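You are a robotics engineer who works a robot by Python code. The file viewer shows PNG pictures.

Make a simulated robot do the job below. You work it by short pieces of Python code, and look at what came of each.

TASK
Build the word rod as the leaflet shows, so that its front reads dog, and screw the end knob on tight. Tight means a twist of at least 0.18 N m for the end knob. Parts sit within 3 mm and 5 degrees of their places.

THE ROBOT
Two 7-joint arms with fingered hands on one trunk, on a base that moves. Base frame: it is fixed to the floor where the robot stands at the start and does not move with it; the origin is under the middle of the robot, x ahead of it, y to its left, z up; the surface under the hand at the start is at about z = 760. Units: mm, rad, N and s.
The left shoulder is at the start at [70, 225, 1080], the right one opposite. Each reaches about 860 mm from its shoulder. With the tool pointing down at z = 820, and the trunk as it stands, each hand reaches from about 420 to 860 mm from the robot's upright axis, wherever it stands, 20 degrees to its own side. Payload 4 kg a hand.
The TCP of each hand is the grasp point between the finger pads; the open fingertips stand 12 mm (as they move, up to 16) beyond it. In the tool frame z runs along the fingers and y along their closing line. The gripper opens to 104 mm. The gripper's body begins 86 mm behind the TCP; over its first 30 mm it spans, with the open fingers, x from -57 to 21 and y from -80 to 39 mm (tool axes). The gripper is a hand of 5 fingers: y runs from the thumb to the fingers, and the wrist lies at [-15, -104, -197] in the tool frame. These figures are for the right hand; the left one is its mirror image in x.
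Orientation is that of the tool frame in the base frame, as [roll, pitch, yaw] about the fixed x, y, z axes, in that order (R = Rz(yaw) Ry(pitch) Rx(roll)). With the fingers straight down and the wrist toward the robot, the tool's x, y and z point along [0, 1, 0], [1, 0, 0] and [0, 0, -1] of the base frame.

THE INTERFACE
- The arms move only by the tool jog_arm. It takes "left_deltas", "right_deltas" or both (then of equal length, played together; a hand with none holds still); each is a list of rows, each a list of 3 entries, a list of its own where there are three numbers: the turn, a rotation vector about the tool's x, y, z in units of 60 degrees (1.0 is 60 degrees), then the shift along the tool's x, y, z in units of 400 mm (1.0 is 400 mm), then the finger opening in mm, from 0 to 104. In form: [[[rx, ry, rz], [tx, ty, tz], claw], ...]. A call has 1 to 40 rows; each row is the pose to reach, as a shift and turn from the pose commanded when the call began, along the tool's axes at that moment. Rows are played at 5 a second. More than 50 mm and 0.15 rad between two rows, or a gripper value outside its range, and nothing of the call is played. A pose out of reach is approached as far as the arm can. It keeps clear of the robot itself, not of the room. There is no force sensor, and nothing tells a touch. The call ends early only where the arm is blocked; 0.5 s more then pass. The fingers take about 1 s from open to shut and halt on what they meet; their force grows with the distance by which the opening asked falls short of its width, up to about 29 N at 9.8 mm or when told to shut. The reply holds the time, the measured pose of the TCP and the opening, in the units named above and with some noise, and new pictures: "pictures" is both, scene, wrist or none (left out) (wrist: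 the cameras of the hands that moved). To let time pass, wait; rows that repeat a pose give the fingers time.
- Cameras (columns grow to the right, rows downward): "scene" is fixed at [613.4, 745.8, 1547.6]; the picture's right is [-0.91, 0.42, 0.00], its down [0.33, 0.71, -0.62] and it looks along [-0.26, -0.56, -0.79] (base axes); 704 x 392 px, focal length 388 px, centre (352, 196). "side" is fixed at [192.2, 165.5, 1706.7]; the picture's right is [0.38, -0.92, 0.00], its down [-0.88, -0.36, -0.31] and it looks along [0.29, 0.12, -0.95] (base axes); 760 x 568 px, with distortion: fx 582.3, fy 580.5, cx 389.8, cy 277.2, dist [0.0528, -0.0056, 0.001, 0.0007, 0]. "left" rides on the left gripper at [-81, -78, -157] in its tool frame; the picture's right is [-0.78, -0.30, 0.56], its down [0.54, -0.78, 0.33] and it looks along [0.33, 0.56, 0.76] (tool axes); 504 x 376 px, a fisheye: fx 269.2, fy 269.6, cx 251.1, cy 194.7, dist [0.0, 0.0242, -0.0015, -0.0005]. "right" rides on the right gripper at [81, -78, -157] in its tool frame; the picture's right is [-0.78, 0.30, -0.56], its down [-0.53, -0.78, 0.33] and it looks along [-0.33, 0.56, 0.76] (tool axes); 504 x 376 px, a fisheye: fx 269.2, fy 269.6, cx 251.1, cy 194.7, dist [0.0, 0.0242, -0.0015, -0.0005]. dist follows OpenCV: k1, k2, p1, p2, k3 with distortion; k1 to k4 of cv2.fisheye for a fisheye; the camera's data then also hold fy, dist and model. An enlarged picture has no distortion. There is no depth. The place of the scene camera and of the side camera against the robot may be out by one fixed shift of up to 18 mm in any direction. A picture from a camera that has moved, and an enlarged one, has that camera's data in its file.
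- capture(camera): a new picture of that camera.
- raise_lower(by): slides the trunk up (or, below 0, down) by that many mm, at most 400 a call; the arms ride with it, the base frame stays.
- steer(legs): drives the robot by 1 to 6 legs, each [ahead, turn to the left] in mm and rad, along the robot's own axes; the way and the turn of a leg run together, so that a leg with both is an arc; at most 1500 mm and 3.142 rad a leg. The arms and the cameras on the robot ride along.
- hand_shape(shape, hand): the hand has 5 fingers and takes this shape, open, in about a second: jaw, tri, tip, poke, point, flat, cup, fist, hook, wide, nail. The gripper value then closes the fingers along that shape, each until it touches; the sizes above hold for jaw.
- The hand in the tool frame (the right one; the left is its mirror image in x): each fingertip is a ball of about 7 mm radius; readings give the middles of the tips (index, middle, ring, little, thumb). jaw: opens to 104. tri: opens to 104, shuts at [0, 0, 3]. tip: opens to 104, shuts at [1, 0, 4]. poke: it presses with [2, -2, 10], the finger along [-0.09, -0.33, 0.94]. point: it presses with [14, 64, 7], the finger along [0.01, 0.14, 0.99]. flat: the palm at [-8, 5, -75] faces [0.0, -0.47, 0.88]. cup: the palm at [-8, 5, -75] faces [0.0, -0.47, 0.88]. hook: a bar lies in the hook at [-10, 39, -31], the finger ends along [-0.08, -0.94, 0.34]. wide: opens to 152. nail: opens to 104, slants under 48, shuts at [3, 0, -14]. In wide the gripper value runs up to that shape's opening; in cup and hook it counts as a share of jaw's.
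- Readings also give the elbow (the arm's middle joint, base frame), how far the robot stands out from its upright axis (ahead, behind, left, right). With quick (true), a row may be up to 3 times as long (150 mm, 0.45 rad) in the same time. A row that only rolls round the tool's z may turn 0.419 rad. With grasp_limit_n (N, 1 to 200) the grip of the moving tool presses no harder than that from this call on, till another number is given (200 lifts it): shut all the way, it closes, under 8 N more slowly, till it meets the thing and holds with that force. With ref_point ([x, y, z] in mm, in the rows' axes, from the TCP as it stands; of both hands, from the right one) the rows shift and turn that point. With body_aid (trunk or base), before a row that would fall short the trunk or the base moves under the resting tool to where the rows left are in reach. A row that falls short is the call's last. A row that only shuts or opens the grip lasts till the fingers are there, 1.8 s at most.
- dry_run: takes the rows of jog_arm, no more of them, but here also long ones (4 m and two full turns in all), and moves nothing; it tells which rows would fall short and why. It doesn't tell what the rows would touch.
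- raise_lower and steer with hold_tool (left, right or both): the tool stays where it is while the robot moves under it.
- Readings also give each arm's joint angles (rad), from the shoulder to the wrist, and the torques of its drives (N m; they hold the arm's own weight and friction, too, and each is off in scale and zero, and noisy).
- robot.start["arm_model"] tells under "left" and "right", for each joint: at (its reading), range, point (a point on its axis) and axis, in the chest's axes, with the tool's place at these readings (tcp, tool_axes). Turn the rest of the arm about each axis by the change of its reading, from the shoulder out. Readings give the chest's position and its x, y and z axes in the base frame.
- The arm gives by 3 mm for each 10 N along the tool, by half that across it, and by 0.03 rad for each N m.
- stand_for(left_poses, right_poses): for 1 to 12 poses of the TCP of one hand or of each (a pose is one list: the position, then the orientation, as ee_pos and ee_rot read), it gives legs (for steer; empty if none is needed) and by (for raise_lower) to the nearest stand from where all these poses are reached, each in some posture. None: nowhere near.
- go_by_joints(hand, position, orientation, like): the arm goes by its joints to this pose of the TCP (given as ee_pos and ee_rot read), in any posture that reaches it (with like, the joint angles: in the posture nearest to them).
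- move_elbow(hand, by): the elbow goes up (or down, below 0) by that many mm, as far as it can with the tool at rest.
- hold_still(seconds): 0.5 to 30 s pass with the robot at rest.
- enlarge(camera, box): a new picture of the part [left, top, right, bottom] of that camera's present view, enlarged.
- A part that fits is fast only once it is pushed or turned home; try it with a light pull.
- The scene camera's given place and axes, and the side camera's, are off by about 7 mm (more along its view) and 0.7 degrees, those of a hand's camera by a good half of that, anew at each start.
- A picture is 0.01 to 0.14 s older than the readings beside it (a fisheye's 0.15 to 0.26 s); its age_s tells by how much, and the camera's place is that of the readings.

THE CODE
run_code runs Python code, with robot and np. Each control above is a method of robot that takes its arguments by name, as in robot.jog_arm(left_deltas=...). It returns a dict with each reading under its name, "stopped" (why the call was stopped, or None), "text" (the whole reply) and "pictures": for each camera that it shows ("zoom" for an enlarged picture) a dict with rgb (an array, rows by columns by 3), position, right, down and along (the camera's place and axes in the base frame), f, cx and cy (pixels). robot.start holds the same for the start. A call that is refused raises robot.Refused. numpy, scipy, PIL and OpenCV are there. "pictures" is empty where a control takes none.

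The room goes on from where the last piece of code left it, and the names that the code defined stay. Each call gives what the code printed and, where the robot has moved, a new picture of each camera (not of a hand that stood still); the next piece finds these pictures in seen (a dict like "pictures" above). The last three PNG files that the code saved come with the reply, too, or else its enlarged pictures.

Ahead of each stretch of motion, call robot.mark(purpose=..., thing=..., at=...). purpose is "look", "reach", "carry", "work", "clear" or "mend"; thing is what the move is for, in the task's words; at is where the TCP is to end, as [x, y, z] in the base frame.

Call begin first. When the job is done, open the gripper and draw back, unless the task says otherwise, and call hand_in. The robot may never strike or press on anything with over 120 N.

Request:
begin()

```text
The code runs in /workdir/runs/start0.
time_s: 0.0
left_ee_pos: [359.0, 495.2, 1073.5]
left_ee_rot: [3.141, 0.0, 1.572]
left_gripper_width: 103.6
left_shape: jaw
left_fingertips: [[-6.2, 58.2, 2.5], [11.0, 59.5, 3.9], [28.5, 60.2, 0.1], [43.2, 57.1, -19.3], [-0.1, -58.3, 1.8]]
left_joint angles: [0.01, 1.325, 0.935, 1.965, 1.492, -1.906, 0.204]
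left_joint torques: [4.73, 13.33, 5.7, 0.12, -0.38, 0.69, 0.1]
left_elbow: [82.7, 548.2, 1012.1]
right_ee_pos: [507.5, 36.2, 1139.4]
right_ee_rot: [3.141, -0.001, 1.57]
right_gripper_width: 103.8
right_shape: jaw
right_fingertips: [[5.8, 58.4, 3.2], [-10.9, 58.8, 5.1], [-27.3, 59.4, -0.4], [-43.3, 57.1, -19.1], [-0.4, -58.6, 1.5]]
right_joint angles: [1.974, 0.175, -1.246, 1.545, -1.826, 1.838, -1.845]
right_joint torques: [17.19, 2.2, 5.92, -1.65, -0.57, -0.51, 0.05]
right_elbow: [369.9, -264.3, 1213.1]
trunk travel left (down, up): [-575.0, 365.0]
robot x, y, heading: [2.0, -1.7, -0.0]
stands out: [584.0, 270.0, 612.0, 332.0]
chest position: [-0.8, 0.2, 1079.8]
chest axes: [[1.0, 0.0, -0.0001], [0.0, 1.0, -0.0002], [0.0001, 0.0002, 1.0]]
at 0 s; pictures: scene, right, left, side
```

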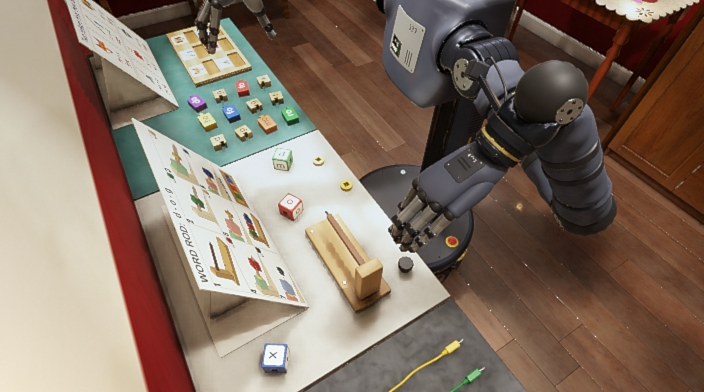

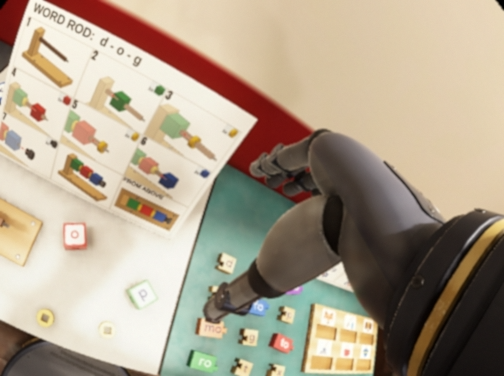

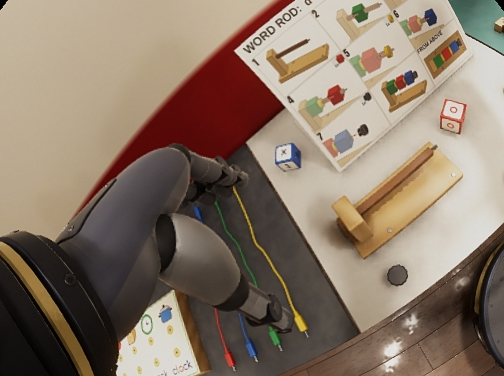

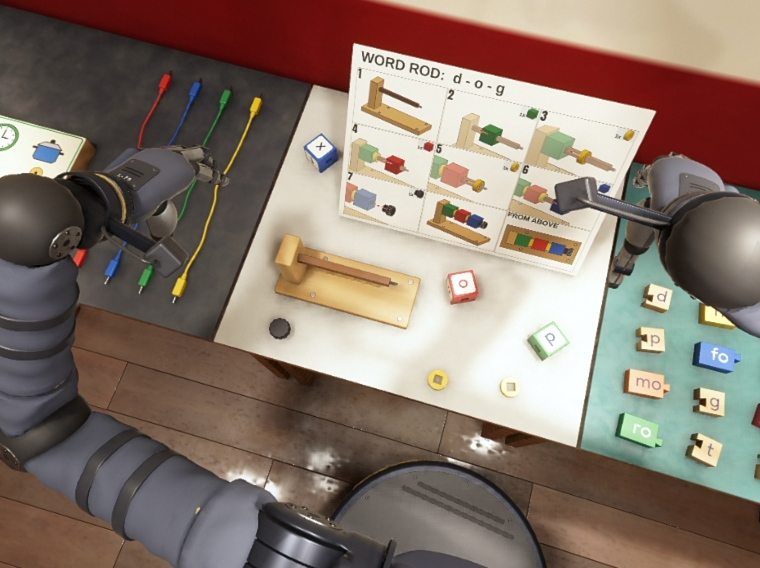

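```python
from PIL import Image
import cv2, json
print(robot.start.keys())
for k,v in robot.start['pictures'].items():
    print(k,{a:b for a,b in v.items() if a!='rgb'})
print(robot.start['arm_model'])
def zoom(cam,box,name):
    r=robot.enlarge(camera=cam,box=box)
    p=r['pictures']['zoom']
    Image.fromarray(p['rgb']).save(name)
    print(name,p['rgb'].shape,{a:b for a,b in p.items() if a!='rgb'})
    return p
z1=zoom('side',[335,40,505,167],'z1.png')
z2=zoom('side',[490,80,660,207],'z2.png')
z3=zoom('side',[335,140,600,280],'z3.png')
```

```text
dict_keys(['stopped', 'text', 'time_s', 'left_ee_pos', 'left_ee_rot', 'left_gripper_width', 'left_shape', 'left_fingertips', 'left_joint angles', 'left_joint torques', 'left_elbow', 'right_ee_pos', 'right_ee_rot', 'right_gripper_width', 'right_shape', 'right_fingertips', 'right_joint angles', 'right_joint torques', 'right_elbow', 'trunk travel left (down, up)', 'robot x, y, heading', 'stands out', 'chest position', 'chest axes', 'pictures', 'arm_model'])
scene {'position': array([ 613.4,  745.8, 1547.6]), 'right': array([-0.9081,  0.4188,  0.    ]), 'down': array([ 0.3293,  0.7141, -0.6178]), 'along': array([-0.2587, -0.561 , -0.7864]), 'f': 388.3, 'cx': 352.0, 'cy': 196.0, 'age_s': 0.035}
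right {'position': array([ 429.2,  117.9, 1295.3]), 'right': array([ 0.2952, -0.7747,  0.5591]), 'down': array([-0.7775, -0.5349, -0.3307]), 'along': array([ 0.5552, -0.3371, -0.7603]), 'f': 269.2, 'cx': 251.1, 'cy': 194.7, 'fy': 269.6, 'dist': array([ 0.    ,  0.0242, -0.0015, -0.0005]), 'model': 'fisheye', 'age_s': 0.18}
left {'position': array([ 281.6,  412.2, 1232.9]), 'right': array([-0.2982, -0.7754, -0.5567]), 'down': array([-0.7757,  0.5367, -0.3321]), 'along': array([ 0.5562,  0.3327, -0.7615]), 'f': 269.2, 'cx': 251.1, 'cy': 194.7, 'fy': 269.6, 'dist': array([ 0.    ,  0.0242, -0.0015, -0.0005]), 'model': 'fisheye', 'age_s': 0.233}
side {'position': array([ 192.2,  165.5, 1706.7]), 'right': array([ 0.3819, -0.9242,  0.    ]), 'down': array([-0.8774, -0.3626, -0.3143]), 'along': array([ 0.2905,  0.12  , -0.9493]), 'f': 582.3, 'cx': 389.8, 'cy': 277.2, 'fy': 580.5, 'dist': array([ 0.0528, -0.0056,  0.001 ,  0.0007,  0.    ]), 'model': 'radial', 'age_s': 0.094}
{'left': {'at': [0.00995, 1.32505, 0.93497, 1.96507, 1.49243, -1.90625, 0.2049], 'range': [[-1.15192, 2.96706], [-0.40143, 2.56563], [-2.56563, 2.56563], [0.03491, 2.51327], [-2.86234, 2.86234], [-2.00713, 2.00713], [-3.00197, 3.00197]], 'point': [[69.8, 154.8, 0.1], [69.8, 224.8, 0.1], [70.1, 320.8, -23.9], [82.4, 548.8, -64.3], [140.5, 549.1, 18.5], [254.3, 508.6, 191.2], [287.4, 508.6, 147.3]], 'axis': [[0.0, -1.0, -0.0002], [0.9999, 0.0, 0.0101], [-0.0025, -0.97, 0.243], [0.8104, -0.1443, -0.5678], [-0.54, 0.1921, -0.8195], [-0.1632, -0.979, -0.122], [-0.602, 0.0008, 0.7985]], 'slides': [False, False, False, False, False, False, False], 'tcp': [358.8, 493.5, -6.0], 'tool_axes': [[0.0007, 1.0, -0.0004], [1.0, -0.0007, 0.0002], [0.0002, -0.0004, -1.0]]}, 'right': {'at': [1.97362, 0.17453, -1.24599, 1.54444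, -1.82631, 1.83801, -1.84516], 'range': [[-1.15192, 2.96706], [-0.40143, 2.56563], [-2.56563, 2.56563], [0.03491, 2.51327], [-2.86234, 2.86234], [-2.00713, 2.00713], [-3.00197, 3.00197]], 'point': [[69.8, -155.2, 0.0], [69.8, -225.2, 0.0], [159.5, -242.4, 38.3], [369.3, -263.9, 134.6], [392.4, -175.8, 178.7], [403.0, 19.9, 256.4], [436.1, 19.9, 212.4]], 'axis': [[0.0, -1.0, -0.0002], [0.3921, 0.0002, -0.9199], [0.9059, -0.1738, 0.3861], [-0.4226, -0.3145, 0.85], [0.0502, 0.9283, 0.3684], [-0.7687, 0.2714, -0.5792], [0.6018, 0.0, -0.7987]], 'slides': [False, False, False, False, False, False, False], 'tcp': [507.4, 34.9, 59.1], 'tool_axes': [[0.0004, 1.0, 0.0003], [1.0, -0.0004, 0.0], [0.0, 0.0003, -1.0]]}}
z1.png (568, 760, 3) {'position': array([ 192.2,  165.5, 1706.7]), 'right': array([ 0.3819, -0.9242,  0.    ]), 'down': array([-0.8774, -0.3626, -0.3143]), 'along': array([ 0.2905,  0.12  , -0.9493]), 'f': 2611.1, 'cx': 245.3, 'cy': 1060.5, 'age_s': 0.094}
z2.png (568, 760, 3) {'position': array([ 192.2,  165.5, 1706.7]), 'right': array([ 0.3819, -0.9242,  0.    ]), 'down': array([-0.8774, -0.3626, -0.3143]), 'along': array([ 0.2905,  0.12  , -0.9493]), 'f': 2611.3, 'cx': -441.4, 'cy': 881.0, 'age_s': 0.094}
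z3.png (568, 760, 3) {'position': array([ 192.2,  165.5, 1706.7]), 'right': array([ 0.3819, -0.9242,  0.    ]), 'down': array([-0.8774, -0.3626, -0.3143]), 'along': array([ 0.2905,  0.12  , -0.9493]), 'f': 1679.8, 'cx': 158.0, 'cy': 478.1, 'age_s': 0.094}
at 0 s; pictures: z1.png, z2.png, z3.png
```

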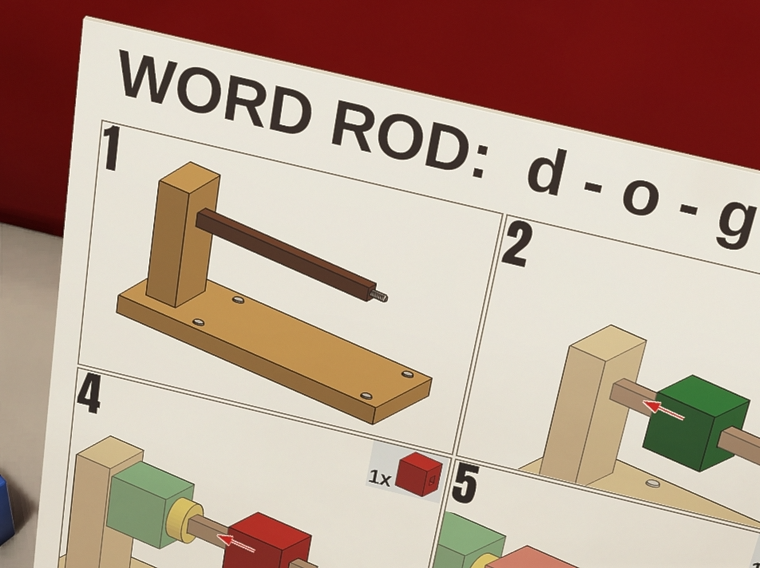

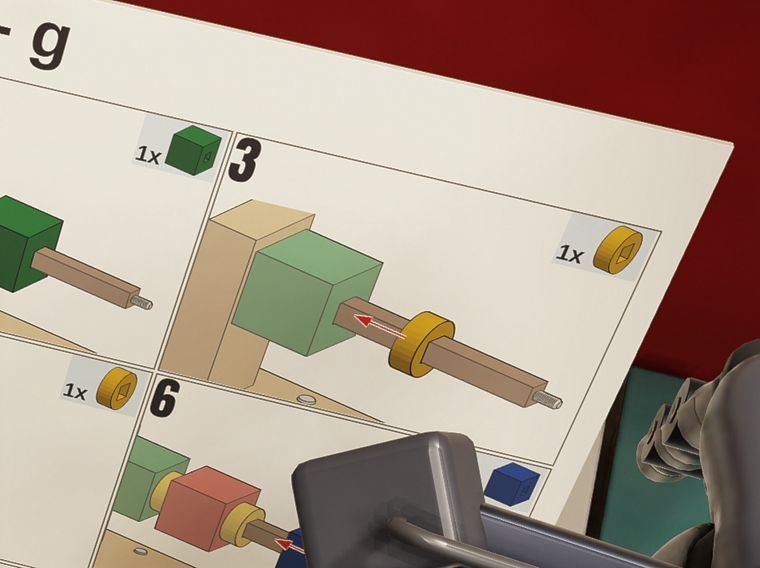

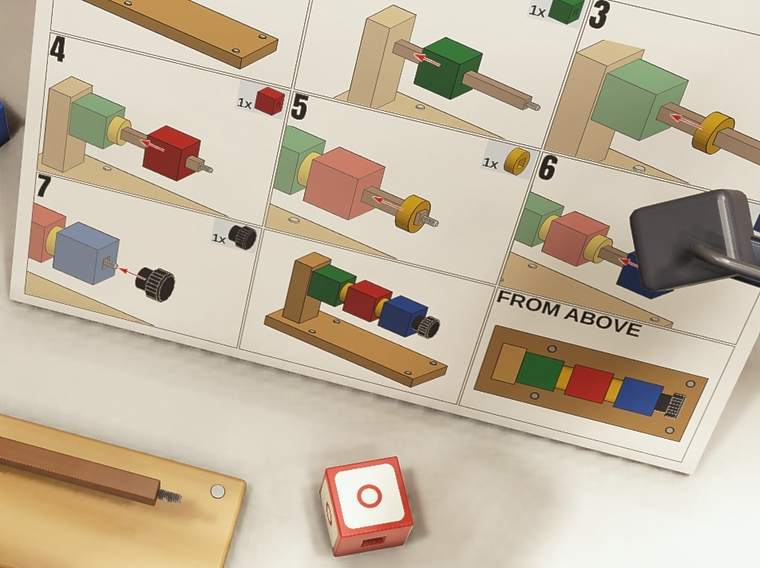

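```python
zs_g=zoom('side',[508,310,588,370],'z1.png')
zs_r=zoom('side',[422,257,502,317],'z2.png')
zs_b=zoom('side',[281,122,361,182],'z3.png')
```

```text
z1.png (568, 760, 3) {'position': array([ 192.2,  165.5, 1706.7]), 'right': array([ 0.3819, -0.9242,  0.    ]), 'down': array([-0.8774, -0.3626, -0.3143]), 'along': array([ 0.2905,  0.12  , -0.9493]), 'f': 5513.6, 'cx': -1109.0, 'cy': -309.1, 'age_s': 0.094}
z2.png (568, 760, 3) {'position': array([ 192.2,  165.5, 1706.7]), 'right': array([ 0.3819, -0.9242,  0.    ]), 'down': array([-0.8774, -0.3626, -0.3143]), 'along': array([ 0.2905,  0.12  , -0.9493]), 'f': 5506.1, 'cx': -301.1, 'cy': 191.2, 'age_s': 0.094}
z3.png (568, 760, 3) {'position': array([ 192.2,  165.5, 1706.7]), 'right': array([ 0.3819, -0.9242,  0.    ]), 'down': array([-0.8774, -0.3626, -0.3143]), 'along': array([ 0.2905,  0.12  , -0.9493]), 'f': 5521.1, 'cx': 1030.7, 'cy': 1471.6, 'age_s': 0.094}
at 0 s; pictures: z1.png, z2.png, z3.png
```

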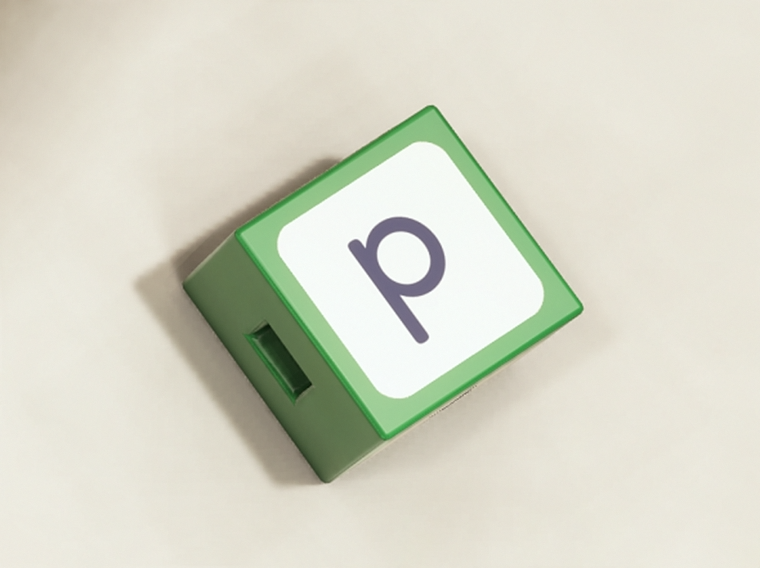

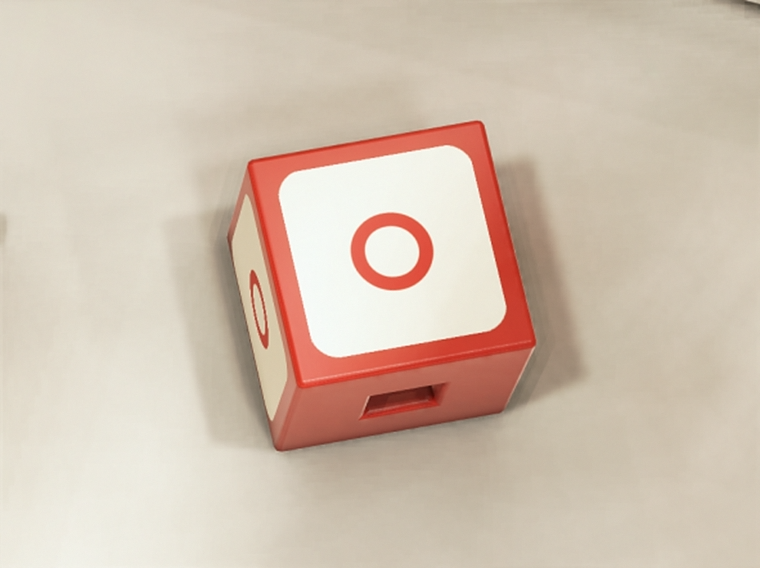

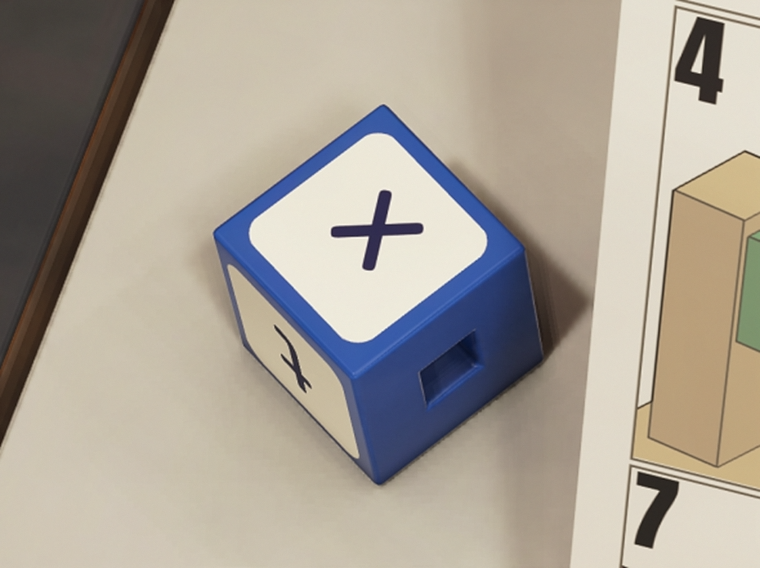

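```python
zc_g=zoom('scene',[247,139,319,179],'z1.png')
zc_r=zoom('scene',[255,187,327,227],'z2.png')
zc_b=zoom('scene',[235,336,315,381],'z3.png')
```

```text
z1.png (392, 704, 3) {'position': array([ 613.4,  745.8, 1547.6]), 'right': array([-0.9081,  0.4188,  0.    ]), 'down': array([ 0.3293,  0.7141, -0.6178]), 'along': array([-0.2587, -0.561 , -0.7864]), 'f': 3796.7, 'cx': 1026.7, 'cy': 557.8, 'age_s': 0.035}
z2.png (392, 704, 3) {'position': array([ 613.4,  745.8, 1547.6]), 'right': array([-0.9081,  0.4188,  0.    ]), 'down': array([ 0.3293,  0.7141, -0.6178]), 'along': array([-0.2587, -0.561 , -0.7864]), 'f': 3796.7, 'cx': 948.4, 'cy': 88.4, 'age_s': 0.035}
z3.png (392, 704, 3) {'position': array([ 613.4,  745.8, 1547.6]), 'right': array([-0.9081,  0.4188,  0.    ]), 'down': array([ 0.3293,  0.7141, -0.6178]), 'along': array([-0.2587, -0.561 , -0.7864]), 'f': 3382.5, 'cx': 1022.8, 'cy': -1219.6, 'age_s': 0.035}
at 0 s; pictures: z1.png, z2.png, z3.png
```

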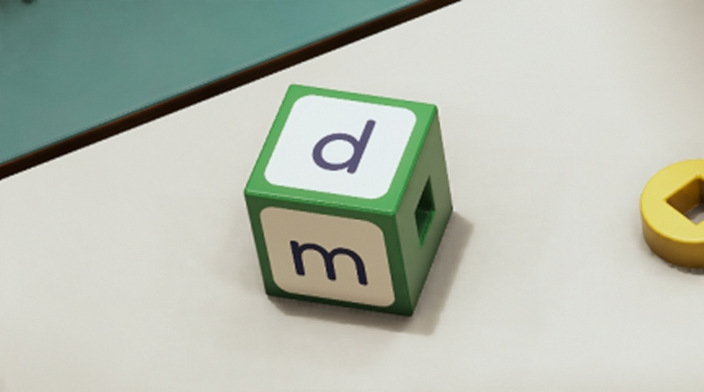

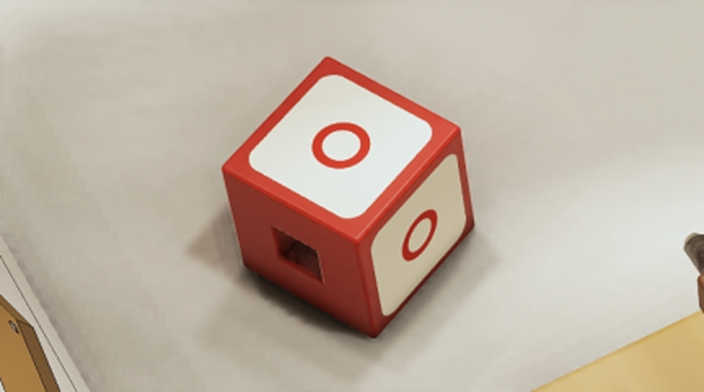

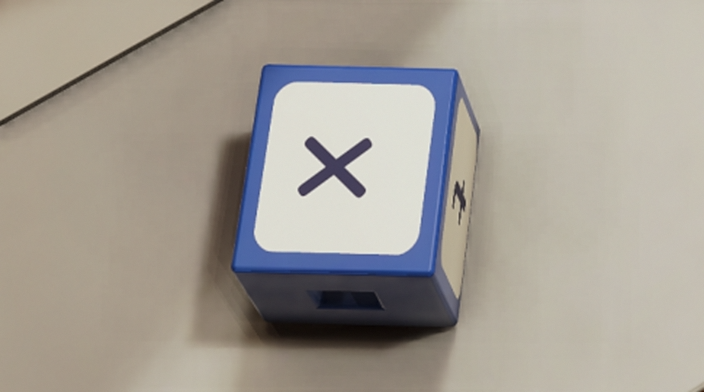

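```python
zl_b=zoom('left',[258,135,318,180],'z1.png')
zl_r=zoom('left',[420,92,484,140],'z2.png')
zr_g=zoom('right',[50,215,180,312],'z3.png')
```

```text
z1.png (504, 504, 3) {'position': array([ 281.6,  412.2, 1232.9]), 'right': array([-0.2982, -0.7754, -0.5567]), 'down': array([-0.7757,  0.5367, -0.3321]), 'along': array([ 0.5562,  0.3327, -0.7615]), 'f': 1880.1, 'cx': -14.9, 'cy': 519.4, 'age_s': 0.233}
z2.png (504, 504, 3) {'position': array([ 281.6,  412.2, 1232.9]), 'right': array([-0.2982, -0.7754, -0.5567]), 'down': array([-0.7757,  0.5367, -0.3321]), 'along': array([ 0.5562,  0.3327, -0.7615]), 'f': 1022.4, 'cx': -750.1, 'cy': 649.1, 'age_s': 0.233}
z3.png (504, 504, 3) {'position': array([ 429.2,  117.9, 1295.3]), 'right': array([ 0.2952, -0.7747,  0.5591]), 'down': array([-0.7775, -0.5349, -0.3307]), 'along': array([ 0.5552, -0.3371, -0.7603]), 'f': 698.9, 'cx': 693.1, 'cy': 22.8, 'age_s': 0.18}
at 0 s; pictures: z1.png, z2.png, z3.png
```

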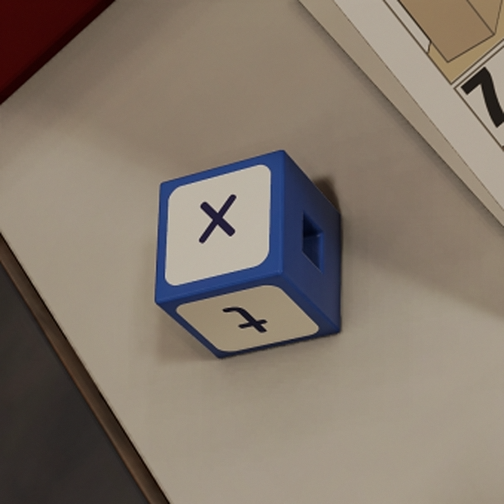

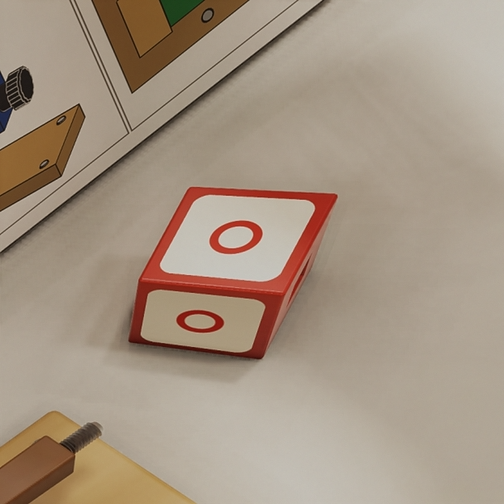

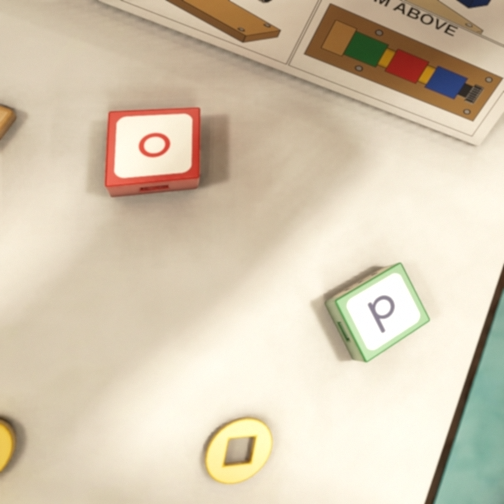

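```python
zs_st=zoom('side',[265,220,430,343],'z1.png')
zs_sp=zoom('side',[415,345,535,425],'z2.png')
zs_k=zoom('side',[240,298,320,358],'z3.png')
```

```text
z1.png (568, 760, 3) {'position': array([ 192.2,  165.5, 1706.7]), 'right': array([ 0.3819, -0.9242,  0.    ]), 'down': array([-0.8774, -0.3626, -0.3143]), 'along': array([ 0.2905,  0.12  , -0.9493]), 'f': 2685.6, 'cx': 574.4, 'cy': 264.4, 'age_s': 0.094}
z2.png (568, 760, 3) {'position': array([ 192.2,  165.5, 1706.7]), 'right': array([ 0.3819, -0.9242,  0.    ]), 'down': array([-0.8774, -0.3626, -0.3143]), 'along': array([ 0.2905,  0.12  , -0.9493]), 'f': 3703.6, 'cx': -159.4, 'cy': -400.7, 'age_s': 0.094}
z3.png (568, 760, 3) {'position': array([ 192.2,  165.5, 1706.7]), 'right': array([ 0.3819, -0.9242,  0.    ]), 'down': array([-0.8774, -0.3626, -0.3143]), 'along': array([ 0.2905,  0.12  , -0.9493]), 'f': 5498.7, 'cx': 1413.9, 'cy': -195.8, 'age_s': 0.094}
at 0 s; pictures: z1.png, z2.png, z3.png
```

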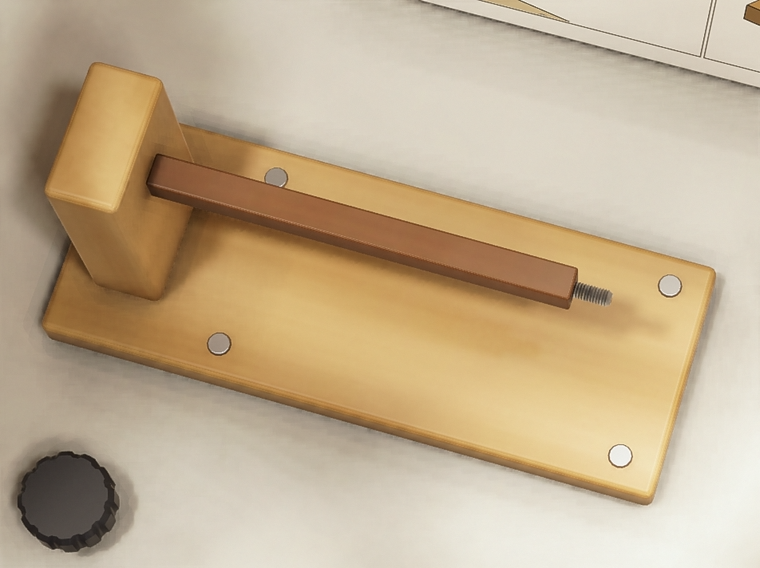

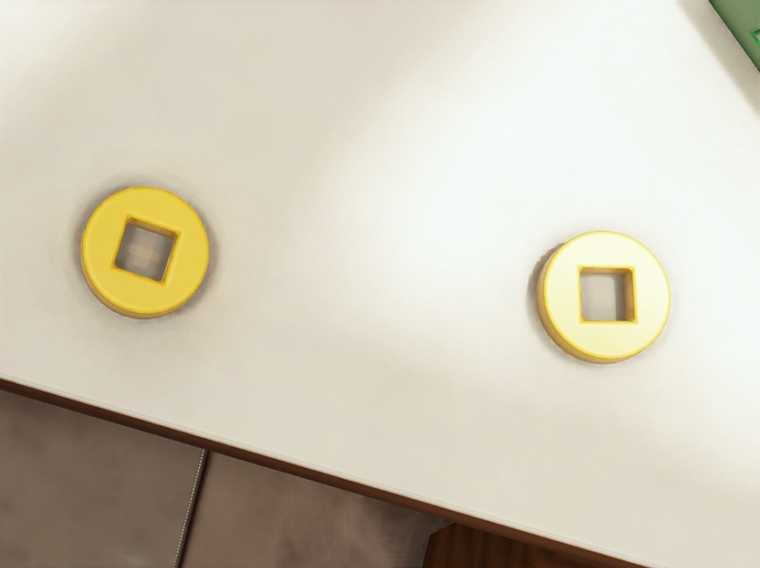

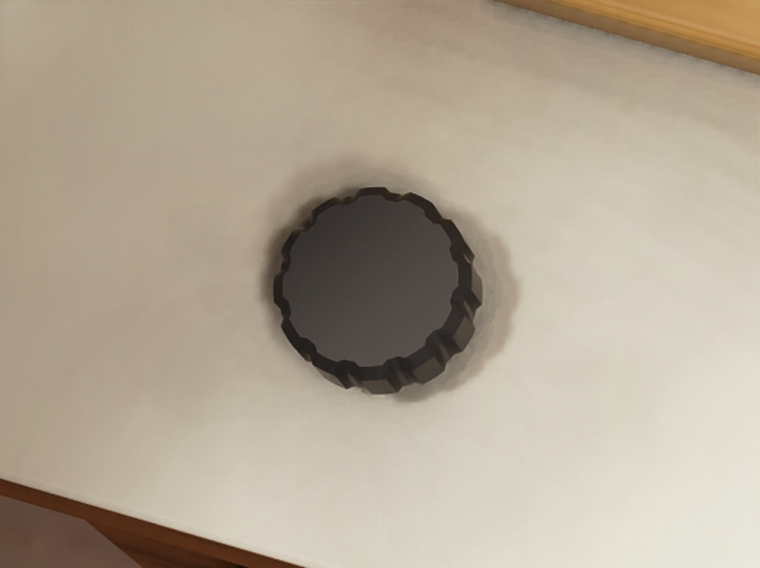

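```python
zc_st=zoom('scene',[255,205,445,315],'z1.png')
zc_sp=zoom('scene',[290,148,380,198],'z2.png')
zc_k=zoom('scene',[370,245,442,285],'z3.png')
```

```text
z1.png (392, 704, 3) {'position': array([ 613.4,  745.8, 1547.6]), 'right': array([-0.9081,  0.4188,  0.    ]), 'down': array([ 0.3293,  0.7141, -0.6178]), 'along': array([-0.2587, -0.561 , -0.7864]), 'f': 1383.8, 'cx': 359.1, 'cy': -32.1, 'age_s': 0.035}
z2.png (392, 704, 3) {'position': array([ 613.4,  745.8, 1547.6]), 'right': array([-0.9081,  0.4188,  0.    ]), 'down': array([ 0.3293,  0.7141, -0.6178]), 'along': array([-0.2587, -0.561 , -0.7864]), 'f': 3037.4, 'cx': 485.0, 'cy': 375.9, 'age_s': 0.035}
z3.png (392, 704, 3) {'position': array([ 613.4,  745.8, 1547.6]), 'right': array([-0.9081,  0.4188,  0.    ]), 'down': array([ 0.3293,  0.7141, -0.6178]), 'along': array([-0.2587, -0.561 , -0.7864]), 'f': 3796.7, 'cx': -176.0, 'cy': -478.7, 'age_s': 0.035}
at 0 s; pictures: z1.png, z2.png, z3.png
```

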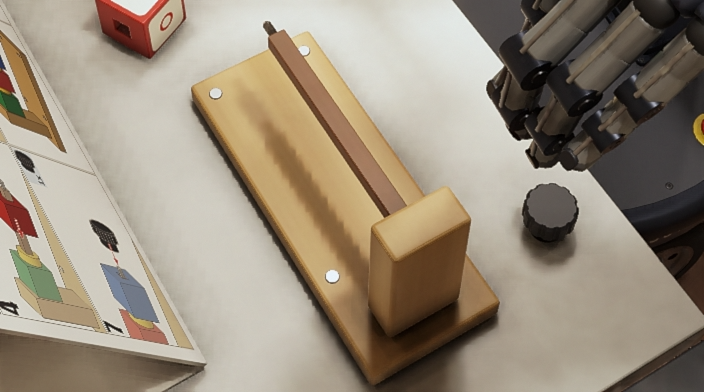

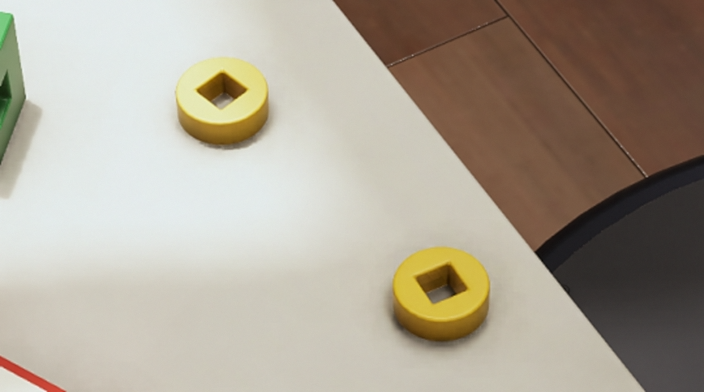

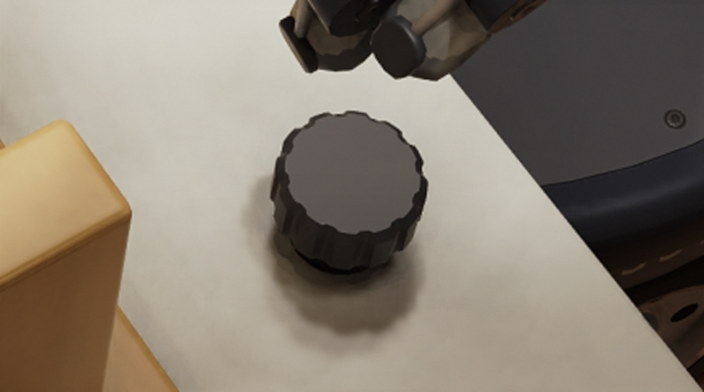

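```python
zl_st=zoom('left',[325,130,470,270],'z1.png')
zl_k=zoom('left',[372,250,422,300],'z2.png')
zs_tip=zoom('side',[355,258,425,310],'z3.png')
```

```text
z1.png (504, 504, 3) {'position': array([ 281.6,  412.2, 1232.9]), 'right': array([-0.2982, -0.7754, -0.5567]), 'down': array([-0.7757,  0.5367, -0.3321]), 'along': array([ 0.5562,  0.3327, -0.7615]), 'f': 634.6, 'cx': -179.1, 'cy': 234.3, 'age_s': 0.233}
z2.png (504, 504, 3) {'position': array([ 281.6,  412.2, 1232.9]), 'right': array([-0.2982, -0.7754, -0.5567]), 'down': array([-0.7757,  0.5367, -0.3321]), 'along': array([ 0.5562,  0.3327, -0.7615]), 'f': 1741.5, 'cx': -851.2, 'cy': -359.7, 'age_s': 0.233}
z3.png (568, 760, 3) {'position': array([ 192.2,  165.5, 1706.7]), 'right': array([ 0.3819, -0.9242,  0.    ]), 'down': array([-0.8774, -0.3626, -0.3143]), 'along': array([ 0.2905,  0.12  , -0.9493]), 'f': 6323.9, 'cx': 378.1, 'cy': 210.2, 'age_s': 0.094}
at 0 s; pictures: z1.png, z2.png, z3.png
```

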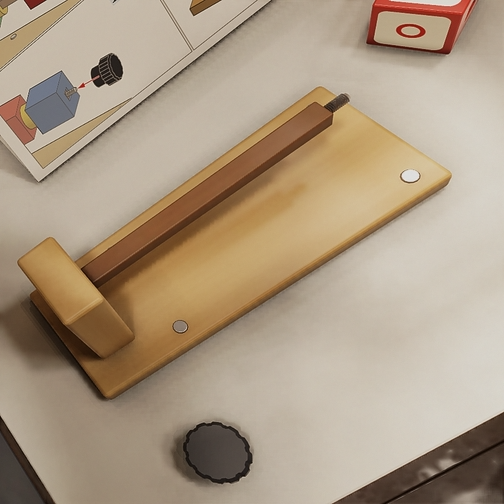

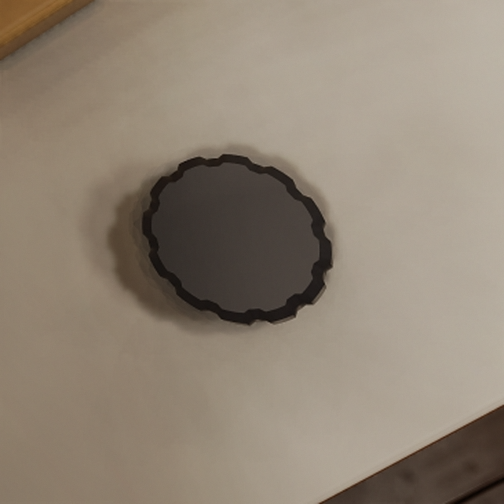

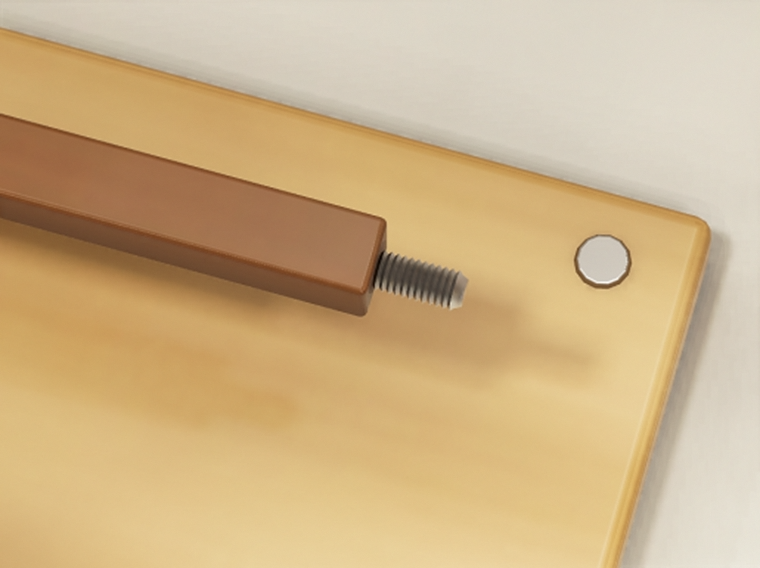

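```python
from scipy.spatial.transform import Rotation as Rot
from scipy.optimize import least_squares
np.set_printoptions(precision=2,suppress=True,linewidth=150)
def camR(p):
    M=np.array([p['right'],p['down'],p['along']]).T
    U,S,Vt=np.linalg.svd(M); return U@Vt
def ray(p,u,v):
    d=camR(p)@np.array([(u-p['cx'])/p['f'],(v-p['cy'])/p['f'],1.]); return np.array(p['position']),d/np.linalg.norm(d)
def tri(obs):
    A=np.zeros((3,3));b=np.zeros(3);rs=[]
    for p,u,v in obs:
        o,d=ray(p,u,v);M=np.eye(3)-np.outer(d,d);A+=M;b+=M@o;rs.append((o,M))
    X=np.linalg.solve(A,b)
    return X,[round(float(np.linalg.norm(M@(X-o))),1) for o,M in rs]
OBS={
'sA':[('side',zs_st,276,178),('scene',zc_st,332.5,276.5)],
'sB':[('side',zs_st,669.5,285.5),('scene',zc_st,215.5,93.5)],
'sC':[('side',zs_st,219,343),('left',zl_st,180.5,326.5)],
'sD':[('side',zs_st,620.5,455.5),('scene',zc_st,304.5,50.5),('left',zl_st,410.5,175.5)],
'knob':[('side',zs_k,372,280),('scene',zc_k,352.5,174),('left',zl_k,235.5,236.5)],
'spR':[('side',zs_sp,607,294.5),('scene',zc_sp,222,90),('right',zr_g,239.5,450)],
'spL':[('side',zs_sp,146,249),('scene',zc_sp,441,283)],
'g1':[('side',zs_g,433,104),('scene',zc_g,244,192),('right',zr_g,401,263)],
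'g2':[('side',zs_g,584,309),('scene',zc_g,291,84),('right',zr_g,430,319)],
'g3':[('side',zs_g,384,440),('scene',zc_g,438,104),('right',zr_g,364,362)],
'g4':[('side',zs_g,235,233),('scene',zc_g,398,214),('right',zr_g,334,301)],
'r1':[('side',zs_r,249,160),('scene',zc_r,358,243),('left',zl_r,139,281),('right',zr_g,108,110)],
'r2':[('side',zs_r,483,120),('scene',zc_r,221,168),('left',zl_r,189,187),('right',zr_g,200,107)],
'r3':[('side',zs_r,536,345),('scene',zc_r,327,56),('left',zl_r,337,193),('right',zr_g,200,178)],
'r4':[('side',zs_r,299,387),('scene',zc_r,461,126),('left',zl_r,286,290),('right',zr_g,105,186)],
'b1':[('side',zs_b,384,103),('scene',zc_b,232,272),('left',zl_b,160,182)],
'b2':[('side',zs_b,526,249),('scene',zc_b,264,64),('left',zl_b,284,149)],
'b3':[('side',zs_b,355,378),('scene',zc_b,458,68),('left',zl_b,281,275)],
'b4':[('side',zs_b,213,233),('scene',zc_b,436,277),('left',zl_b,154,305)],
}
for k,o in OBS.items():
    print(k,*tri([x[1:] for x in o]), '| side+scene',*( tri([x[1:] for x in o[:2]])))
```

```text
sA [470.26 399.7  765.27] [1.3, 1.3] | side+scene [470.26 399.7  765.27] [1.3, 1.3]
sB [487.16 247.71 767.82] [2.1, 2.1] | side+scene [487.16 247.71 767.82] [2.1, 2.1]
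sC [406.04 399.75 735.97] [3.1, 3.1] | side+scene [406.04 399.75 735.97] [3.1, 3.1]
sD [418.26 241.9  763.08] [1.8, 5.3, 6.6] | side+scene [419.95 240.41 768.37] [1.4, 1.4]
knob [325.88 419.49 772.99] [2.9, 4.2, 7.0] | side+scene [328.39 416.99 774.41] [0.5, 0.5]
spR [385.5   44.44 775.25] [8.6, 5.1, 10.1] | side+scene [385.2   34.33 766.07] [2.2, 2.2]
spL [351.27 146.   764.48] [1.7, 1.7] | side+scene [351.27 146.   764.48] [1.7, 1.7]
g1 [503.29  19.84 805.78] [8.7, 6.2, 10.8] | side+scene [504.71   9.18 797.54] [2.9, 2.9]
g2 [479.87 -13.74 805.4 ] [9.1, 5.9, 11.3] | side+scene [480.39 -24.75 797.9 ] [2.8, 2.8]
g3 [445.65  10.76 806.49] [9.2, 5.7, 11.2] | side+scene [446.09  -0.31 798.12] [2.6, 2.6]
g4 [469.01  44.24 806.45] [9.0, 5.2, 10.6] | side+scene [469.92  33.64 797.38] [2.1, 2.1]
r1 [511.43 202.34 800.19] [8.4, 8.3, 7.9, 10.8] | side+scene [515.23 193.12 794.43] [2.0, 2.0]
r2 [534.47 167.07 799.18] [8.2, 8.8, 7.7, 11.0] | side+scene [538.18 157.62 794.59] [2.4, 2.4]
r3 [499.66 144.17 798.94] [7.7, 8.4, 7.1, 10.4] | side+scene [502.76 135.13 794.98] [2.4, 2.4]
r4 [476.63 179.3  801.02] [7.8, 8.0, 6.7, 10.3] | side+scene [479.8  170.41 795.14] [2.3, 2.3]
b1 [681.6  503.54 786.02] [1.8, 5.6, 7.1] | side+scene [682.62 500.13 787.75] [2.0, 2.0]
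b2 [662.75 465.08 786.23] [1.6, 6.0, 7.3] | side+scene [663.62 461.71 788.79] [2.2, 2.2]
b3 [624.35 483.76 786.57] [2.2, 5.8, 7.9] | side+scene [625.61 480.17 789.09] [1.7, 1.7]
b4 [642.8  522.34 785.97] [2.5, 5.3, 7.6] | side+scene [644.17 518.71 787.26] [1.4, 1.4]
at 0 s; pictures: none, as the robot has not moved
```

```python
def rect(p,c,n=240):
    H=cv2.getPerspectiveTransform(np.float32(c),np.float32([[0,0],[n,0],[n,n],[0,n]]))
    return cv2.warpPerspective(p['rgb'],H,(n,n),flags=cv2.INTER_CUBIC)
ims=[rect(zs_b,[(384,103),(526,249),(355,378),(213,233)]),
     rect(zl_b,[(154,305),(281,275),(342,331),(219,358)]),
     rect(zs_b,[(213,233),(355,378),(380,486),(244,349)]),
     rect(zs_r,[(249,160),(483,120),(536,345),(299,387)])]
ims2=[rect(zc_r,[(358,243),(461,126),(476,227),(375,338)]),
     rect(zs_g,[(235,233),(433,104),(584,309),(384,440)]),
     rect(zc_g,[(244,192),(398,214),(413,317),(267,294)]),
     rect(zl_r,[(139,281),(286,290),(263,359),(128,342)])]
for im in ims+ims2:
    cv2.line(im,(120,0),(120,240),(0,255,255),1);cv2.line(im,(0,120),(240,120),(0,255,255),1)
Image.fromarray(np.vstack([np.hstack(ims),np.hstack(ims2)])).save('z1.png')
rs=[robot.capture(camera='side') for i in range(8)]
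print(rs[0].keys())
print(rs[0]['text'])
for k in ['right_ee_pos','right_ee_rot','left_ee_pos','right_joint angles','chest position','robot x, y, heading']:
    if k in rs[0]:
        a=np.array([r[k] for r in rs]);print(k,a.mean(0),a.std(0)*1000)
```

```text
dict_keys(['stopped', 'text', 'taken', 'pictures'])
taken
at 0 s; pictures: z1.png
```

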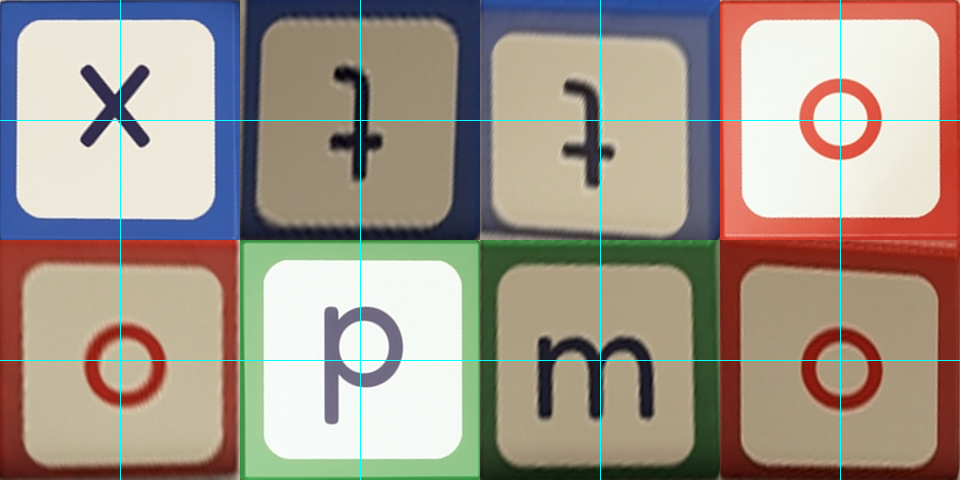

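```python
for i in range(3):
    r=robot.capture(camera='right');p=r['pictures']['right'];print(p['position'],p['right']*100,p['along']*100)
zr_a=zoom('right',[0,190,100,290],'z1.png')
zr_b=zoom('right',[25,270,165,350],'z2.png')
zr_c=zoom('right',[0,0,260,240],'z3.png')
```

```text
[ 429.2  117.9 1295.3] [ 29.52 -77.47  55.91] [ 55.52 -33.71 -76.03]
[ 429.2  117.9 1295.3] [ 29.52 -77.47  55.91] [ 55.52 -33.71 -76.03]
[ 429.2  117.9 1295.3] [ 29.52 -77.47  55.91] [ 55.52 -33.71 -76.03]
z1.png (504, 504, 3) {'position': array([ 429.2,  117.9, 1295.3]), 'right': array([ 0.3 , -0.77,  0.56]), 'down': array([-0.78, -0.53, -0.33]), 'along': array([ 0.56, -0.34, -0.76]), 'f': 663.1, 'cx': 919.7, 'cy': 85.7, 'age_s': 0.18}
z2.png (504, 504, 3) {'position': array([ 429.2,  117.9, 1295.3]), 'right': array([ 0.3 , -0.77,  0.56]), 'down': array([-0.78, -0.53, -0.33]), 'along': array([ 0.56, -0.34, -0.76]), 'f': 539.2, 'cx': 687.2, 'cy': -64.1, 'age_s': 0.18}
z3.png (504, 504, 3) {'position': array([ 429.2,  117.9, 1295.3]), 'right': array([ 0.3 , -0.77,  0.56]), 'down': array([-0.78, -0.53, -0.33]), 'along': array([ 0.56, -0.34, -0.76]), 'f': 211.5, 'cx': 453.3, 'cy': 453.3, 'age_s': 0.18}
at 0 s; pictures: z1.png, z2.png, z3.png
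```

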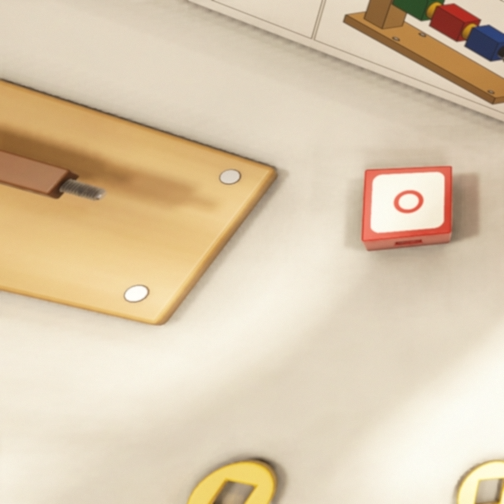

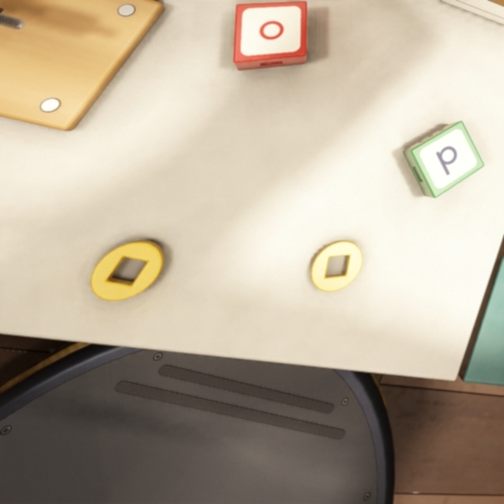

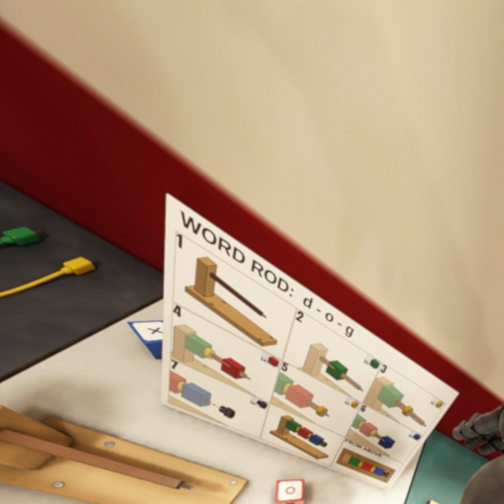

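```python
import time
OBS['sB'].append(('right',zr_a,230,177)); OBS['sD'].append(('right',zr_a,136,293.5))
OBS['spL'].append(('right',zr_b,127,271))
OBS['o']=[('side',zs_r,392,251),('scene',zc_r,341,145),('left',zl_r,236,237),('right',zr_g,154,144.5)]
OBS['x']=[('side',zs_b,377,230),('scene',zc_b,335,167),('left',zl_b,217.5,218.5)]
S0=robot.start['pictures']
OBS['LTL']=[('side',z1 if False else None,0,0)]
del OBS['LTL']
CAL={c:np.zeros(6) for c in ['side','scene','left','right']}   # shift (camera axes) and turn (camera axes, rad)
POSEC={}
def pkey(p): return tuple(np.round(p['position'],1))
def campose(cam,p,cal=None,pc=None):
    cal=CAL if cal is None else cal; pc=POSEC if pc is None else pc
    R=camR(p);c=cal[cam].copy()
    if cam in('left','right'): c=c+pc.get(pkey(p),np.zeros(6))
    return np.array(p['position'])+R@c[:3], R@Rot.from_rotvec(c[3:]).as_matrix()
def proj(cam,p,X,cal=None,pc=None):
    o,R=campose(cam,p,cal,pc);Y=(np.asarray(X,float)-o)@R
    x=Y[...,0]/Y[...,2];y=Y[...,1]/Y[...,2]
    m=p.get('model')
    if m=='radial':
        k1,k2,p1,p2,k3=p['dist'];r2=x*x+y*y;s=1+k1*r2+k2*r2**2+k3*r2**3
        x,y=x*s+2*p1*x*y+p2*(r2+2*x*x),y*s+p1*(r2+2*y*y)+2*p2*x*y
    elif m=='fisheye':
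        rr=np.hypot(Y[...,0],Y[...,1])+1e-9;th=np.arctan2(rr,Y[...,2]);k=p['dist']
        td=th*(1+k[0]*th**2+k[1]*th**4+k[2]*th**6+k[3]*th**8);x,y=Y[...,0]/rr*td,Y[...,1]/rr*td
    return np.stack([p['f']*x+p['cx'],p.get('fy',p['f'])*y+p['cy']],-1)
def cray(cam,p,u,v):
    o,R=campose(cam,p);d=R@np.array([(u-p['cx'])/p['f'],(v-p['cy'])/p['f'],1.]);return o,d/np.linalg.norm(d)
def ctri(obs):
    A=np.zeros((3,3));b=np.zeros(3);rs=[]
    for c,p,u,v in obs:
        o,d=cray(c,p,u,v);M=np.eye(3)-np.outer(d,d);A+=M;b+=M@o;rs.append((o,M))
    X=np.linalg.solve(A,b)
    return X,[round(float(np.linalg.norm(M@(X-o))),2) for o,M in rs]
def onplane(cam,p,u,v,P0,n=(0,0,1)):
    o,d=cray(cam,p,u,v);n=np.array(n,float);P0=np.array([0,0,P0]) if np.isscalar(P0) else np.array(P0)
    return o+d*((P0-o)@n)/(d@n)
def BA(OBS,levels,sig=0.4,pose_sig=(0.4,0.002),verbose=True,extra=None):
    global CAL,POSEC,PTS
    cams=['side','scene','left','right'];names=list(OBS)
    keys=sorted({pkey(o[1]) for k in names for o in OBS[k] if o[0] in('left','right')})
    X0=np.array([ctri(OBS[k])[0] for k in names])
    x0=np.concatenate([np.concatenate([CAL[c] for c in cams]),np.zeros(3),np.zeros(6*len(keys)),X0.ravel()])
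    Rn={c:camR(S0[c]) for c in cams}
    groups={}
    for i,k in enumerate(names):
        for c,p,u,v in OBS[k]:
            d=np.array([(u-p['cx'])/p['f'],(v-p['cy'])/p['f'],1.]);d/=np.linalg.norm(d)
            g=groups.setdefault((c,pkey(p)),dict(p=p,i=[],d=[]));g['i'].append(i);g['d'].append(d)
    def unpack(x):
        cal={c:x[6*i:6*i+6] for i,c in enumerate(cams)};sh=x[24:27]
        pc={k:x[27+6*i:33+6*i] for i,k in enumerate(keys)}
        return cal,sh,pc,x[27+6*len(keys):].reshape(-1,3)
    def res(x):
        cal,sh,pc,X=unpack(x);r=[]
        for (c,_),g in groups.items():
            o,R=campose(c,g['p'],cal,pc);Y=(X[g['i']]-o)@R;d=np.array(g['d'])
            e=(Y-d*np.sum(Y*d,1)[:,None])/sig
            r.append((e/np.sqrt(np.sqrt(1+np.sum(e*e,1)/4))[:,None]).ravel())
        for c in cams:
            if c in('side','scene'): r+=[(cal[c][:3]-Rn[c].T@sh)/np.array([3.5,3.5,6]),cal[c][3:]/0.007]
            else: r+=[cal[c][:3]/np.array([2,2,3.3]),cal[c][3:]/0.004]
        r.append(sh/8)
        for k in keys: r+=[pc[k][:3]/pose_sig[0],pc[k][3:]/pose_sig[1]]
        for L in levels:
            z=X[[names.index(k) for k in L if k in names],2];r.append((z-z.mean())/0.3)
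        if extra: r.append(np.atleast_1d(extra(dict(zip(names,X)))))
        return np.concatenate(r)
    s=least_squares(res,x0,x_scale='jac');CAL,sh,POSEC,X=unpack(s.x);PTS=dict(zip(names,X))
    cov=np.linalg.inv(s.jac.T@s.jac);sd=np.sqrt(np.diag(cov))
    if verbose:
        print('cost',s.cost,'shift',sh)
        for c in cams: print(c,CAL[c][:3],np.degrees(CAL[c][3:]))
        for i,k in enumerate(names):
            j=27+6*len(keys)+3*i
            print(k,X[i],'sd',sd[j:j+3],ctri(OBS[k])[1])
    return s
LEV=[['sA','sB','sC','sD'],['spL','spR'],['g1','g2','g3','g4','r1','r2','r3','r4','b1','b2','b3','b4','o','x']]
s=BA(OBS,LEV)
```

```text
cost 26.630003363784656 shift [-4.82  3.54 -5.04]
side [-7.02  3.31  4.72] [ 0.35 -0.29 -0.39]
scene [6.43 3.15 9.26] [-0.18  0.16 -0.62]
left [-2.69 -0.44  1.95] [ 0.08 -0.08 -0.24]
right [0.99 2.46 1.87] [-0.27  0.25  0.04]
sA [464.35 410.5  772.13] sd [2.39 2.09 4.44] [0.06, 0.06]
sB [482.03 260.52 772.1 ] sd [2.42 1.98 4.44] [0.33, 0.27, 0.39]
sC [398.39 402.54 772.15] sd [2.24 2.02 4.44] [0.08, 0.08]
sD [416.   252.66 772.2 ] sd [2.25 1.95 4.44] [0.16, 0.33, 0.19, 0.1]
knob [324.4  426.11 780.35] sd [2.21 2.09 4.46] [0.07, 0.04, 0.06]
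spR [383.07  48.36 767.11] sd [2.29 2.66 4.62] [0.05, 0.04, 0.04]
spL [348.61 158.75 767.11] sd [2.21 2.16 4.61] [0.14, 0.21, 0.34]
g1 [501.36  24.02 797.73] sd [2.55 2.77 4.28] [0.35, 0.11, 0.39]
g2 [477.88  -9.59 797.75] sd [2.5  2.96 4.29] [0.32, 0.18, 0.48]
g3 [443.61  14.44 797.85] sd [2.38 2.8  4.28] [0.41, 0.19, 0.49]
g4 [466.99  48.19 797.78] sd [2.42 2.62 4.28] [0.35, 0.45, 0.13]
r1 [510.34 207.07 797.71] sd [2.49 2.04 4.26] [0.36, 0.17, 0.46, 0.55]
r2 [533.21 172.09 797.59] sd [2.59 2.14 4.27] [0.13, 0.21, 0.3, 0.1]
r3 [498.54 149.28 797.58] sd [2.46 2.2  4.27] [0.26, 0.11, 0.36, 0.4]
r4 [475.73 183.91 797.84] sd [2.38 2.07 4.26] [0.48, 0.42, 0.69, 0.03]
b1 [671.8  510.76 797.75] sd [3.28 2.54 4.28] [0.2, 0.21, 0.38]
b2 [653.61 473.02 797.74] sd [3.17 2.37 4.28] [0.16, 0.08, 0.1]
b3 [616.16 491.03 797.75] sd [2.98 2.42 4.27] [0.27, 0.24, 0.46]
b4 [633.84 528.9  797.69] sd [3.09 2.59 4.27] [0.31, 0.2, 0.21]
o [504.45 178.   797.87] sd [2.47 2.11 4.26] [0.06, 0.23, 0.2, 0.18]
x [646.31 500.   797.92] sd [3.14 2.47 4.27] [0.23, 0.13, 0.14]
at 0 s; pictures: none, as the robot has not moved
```

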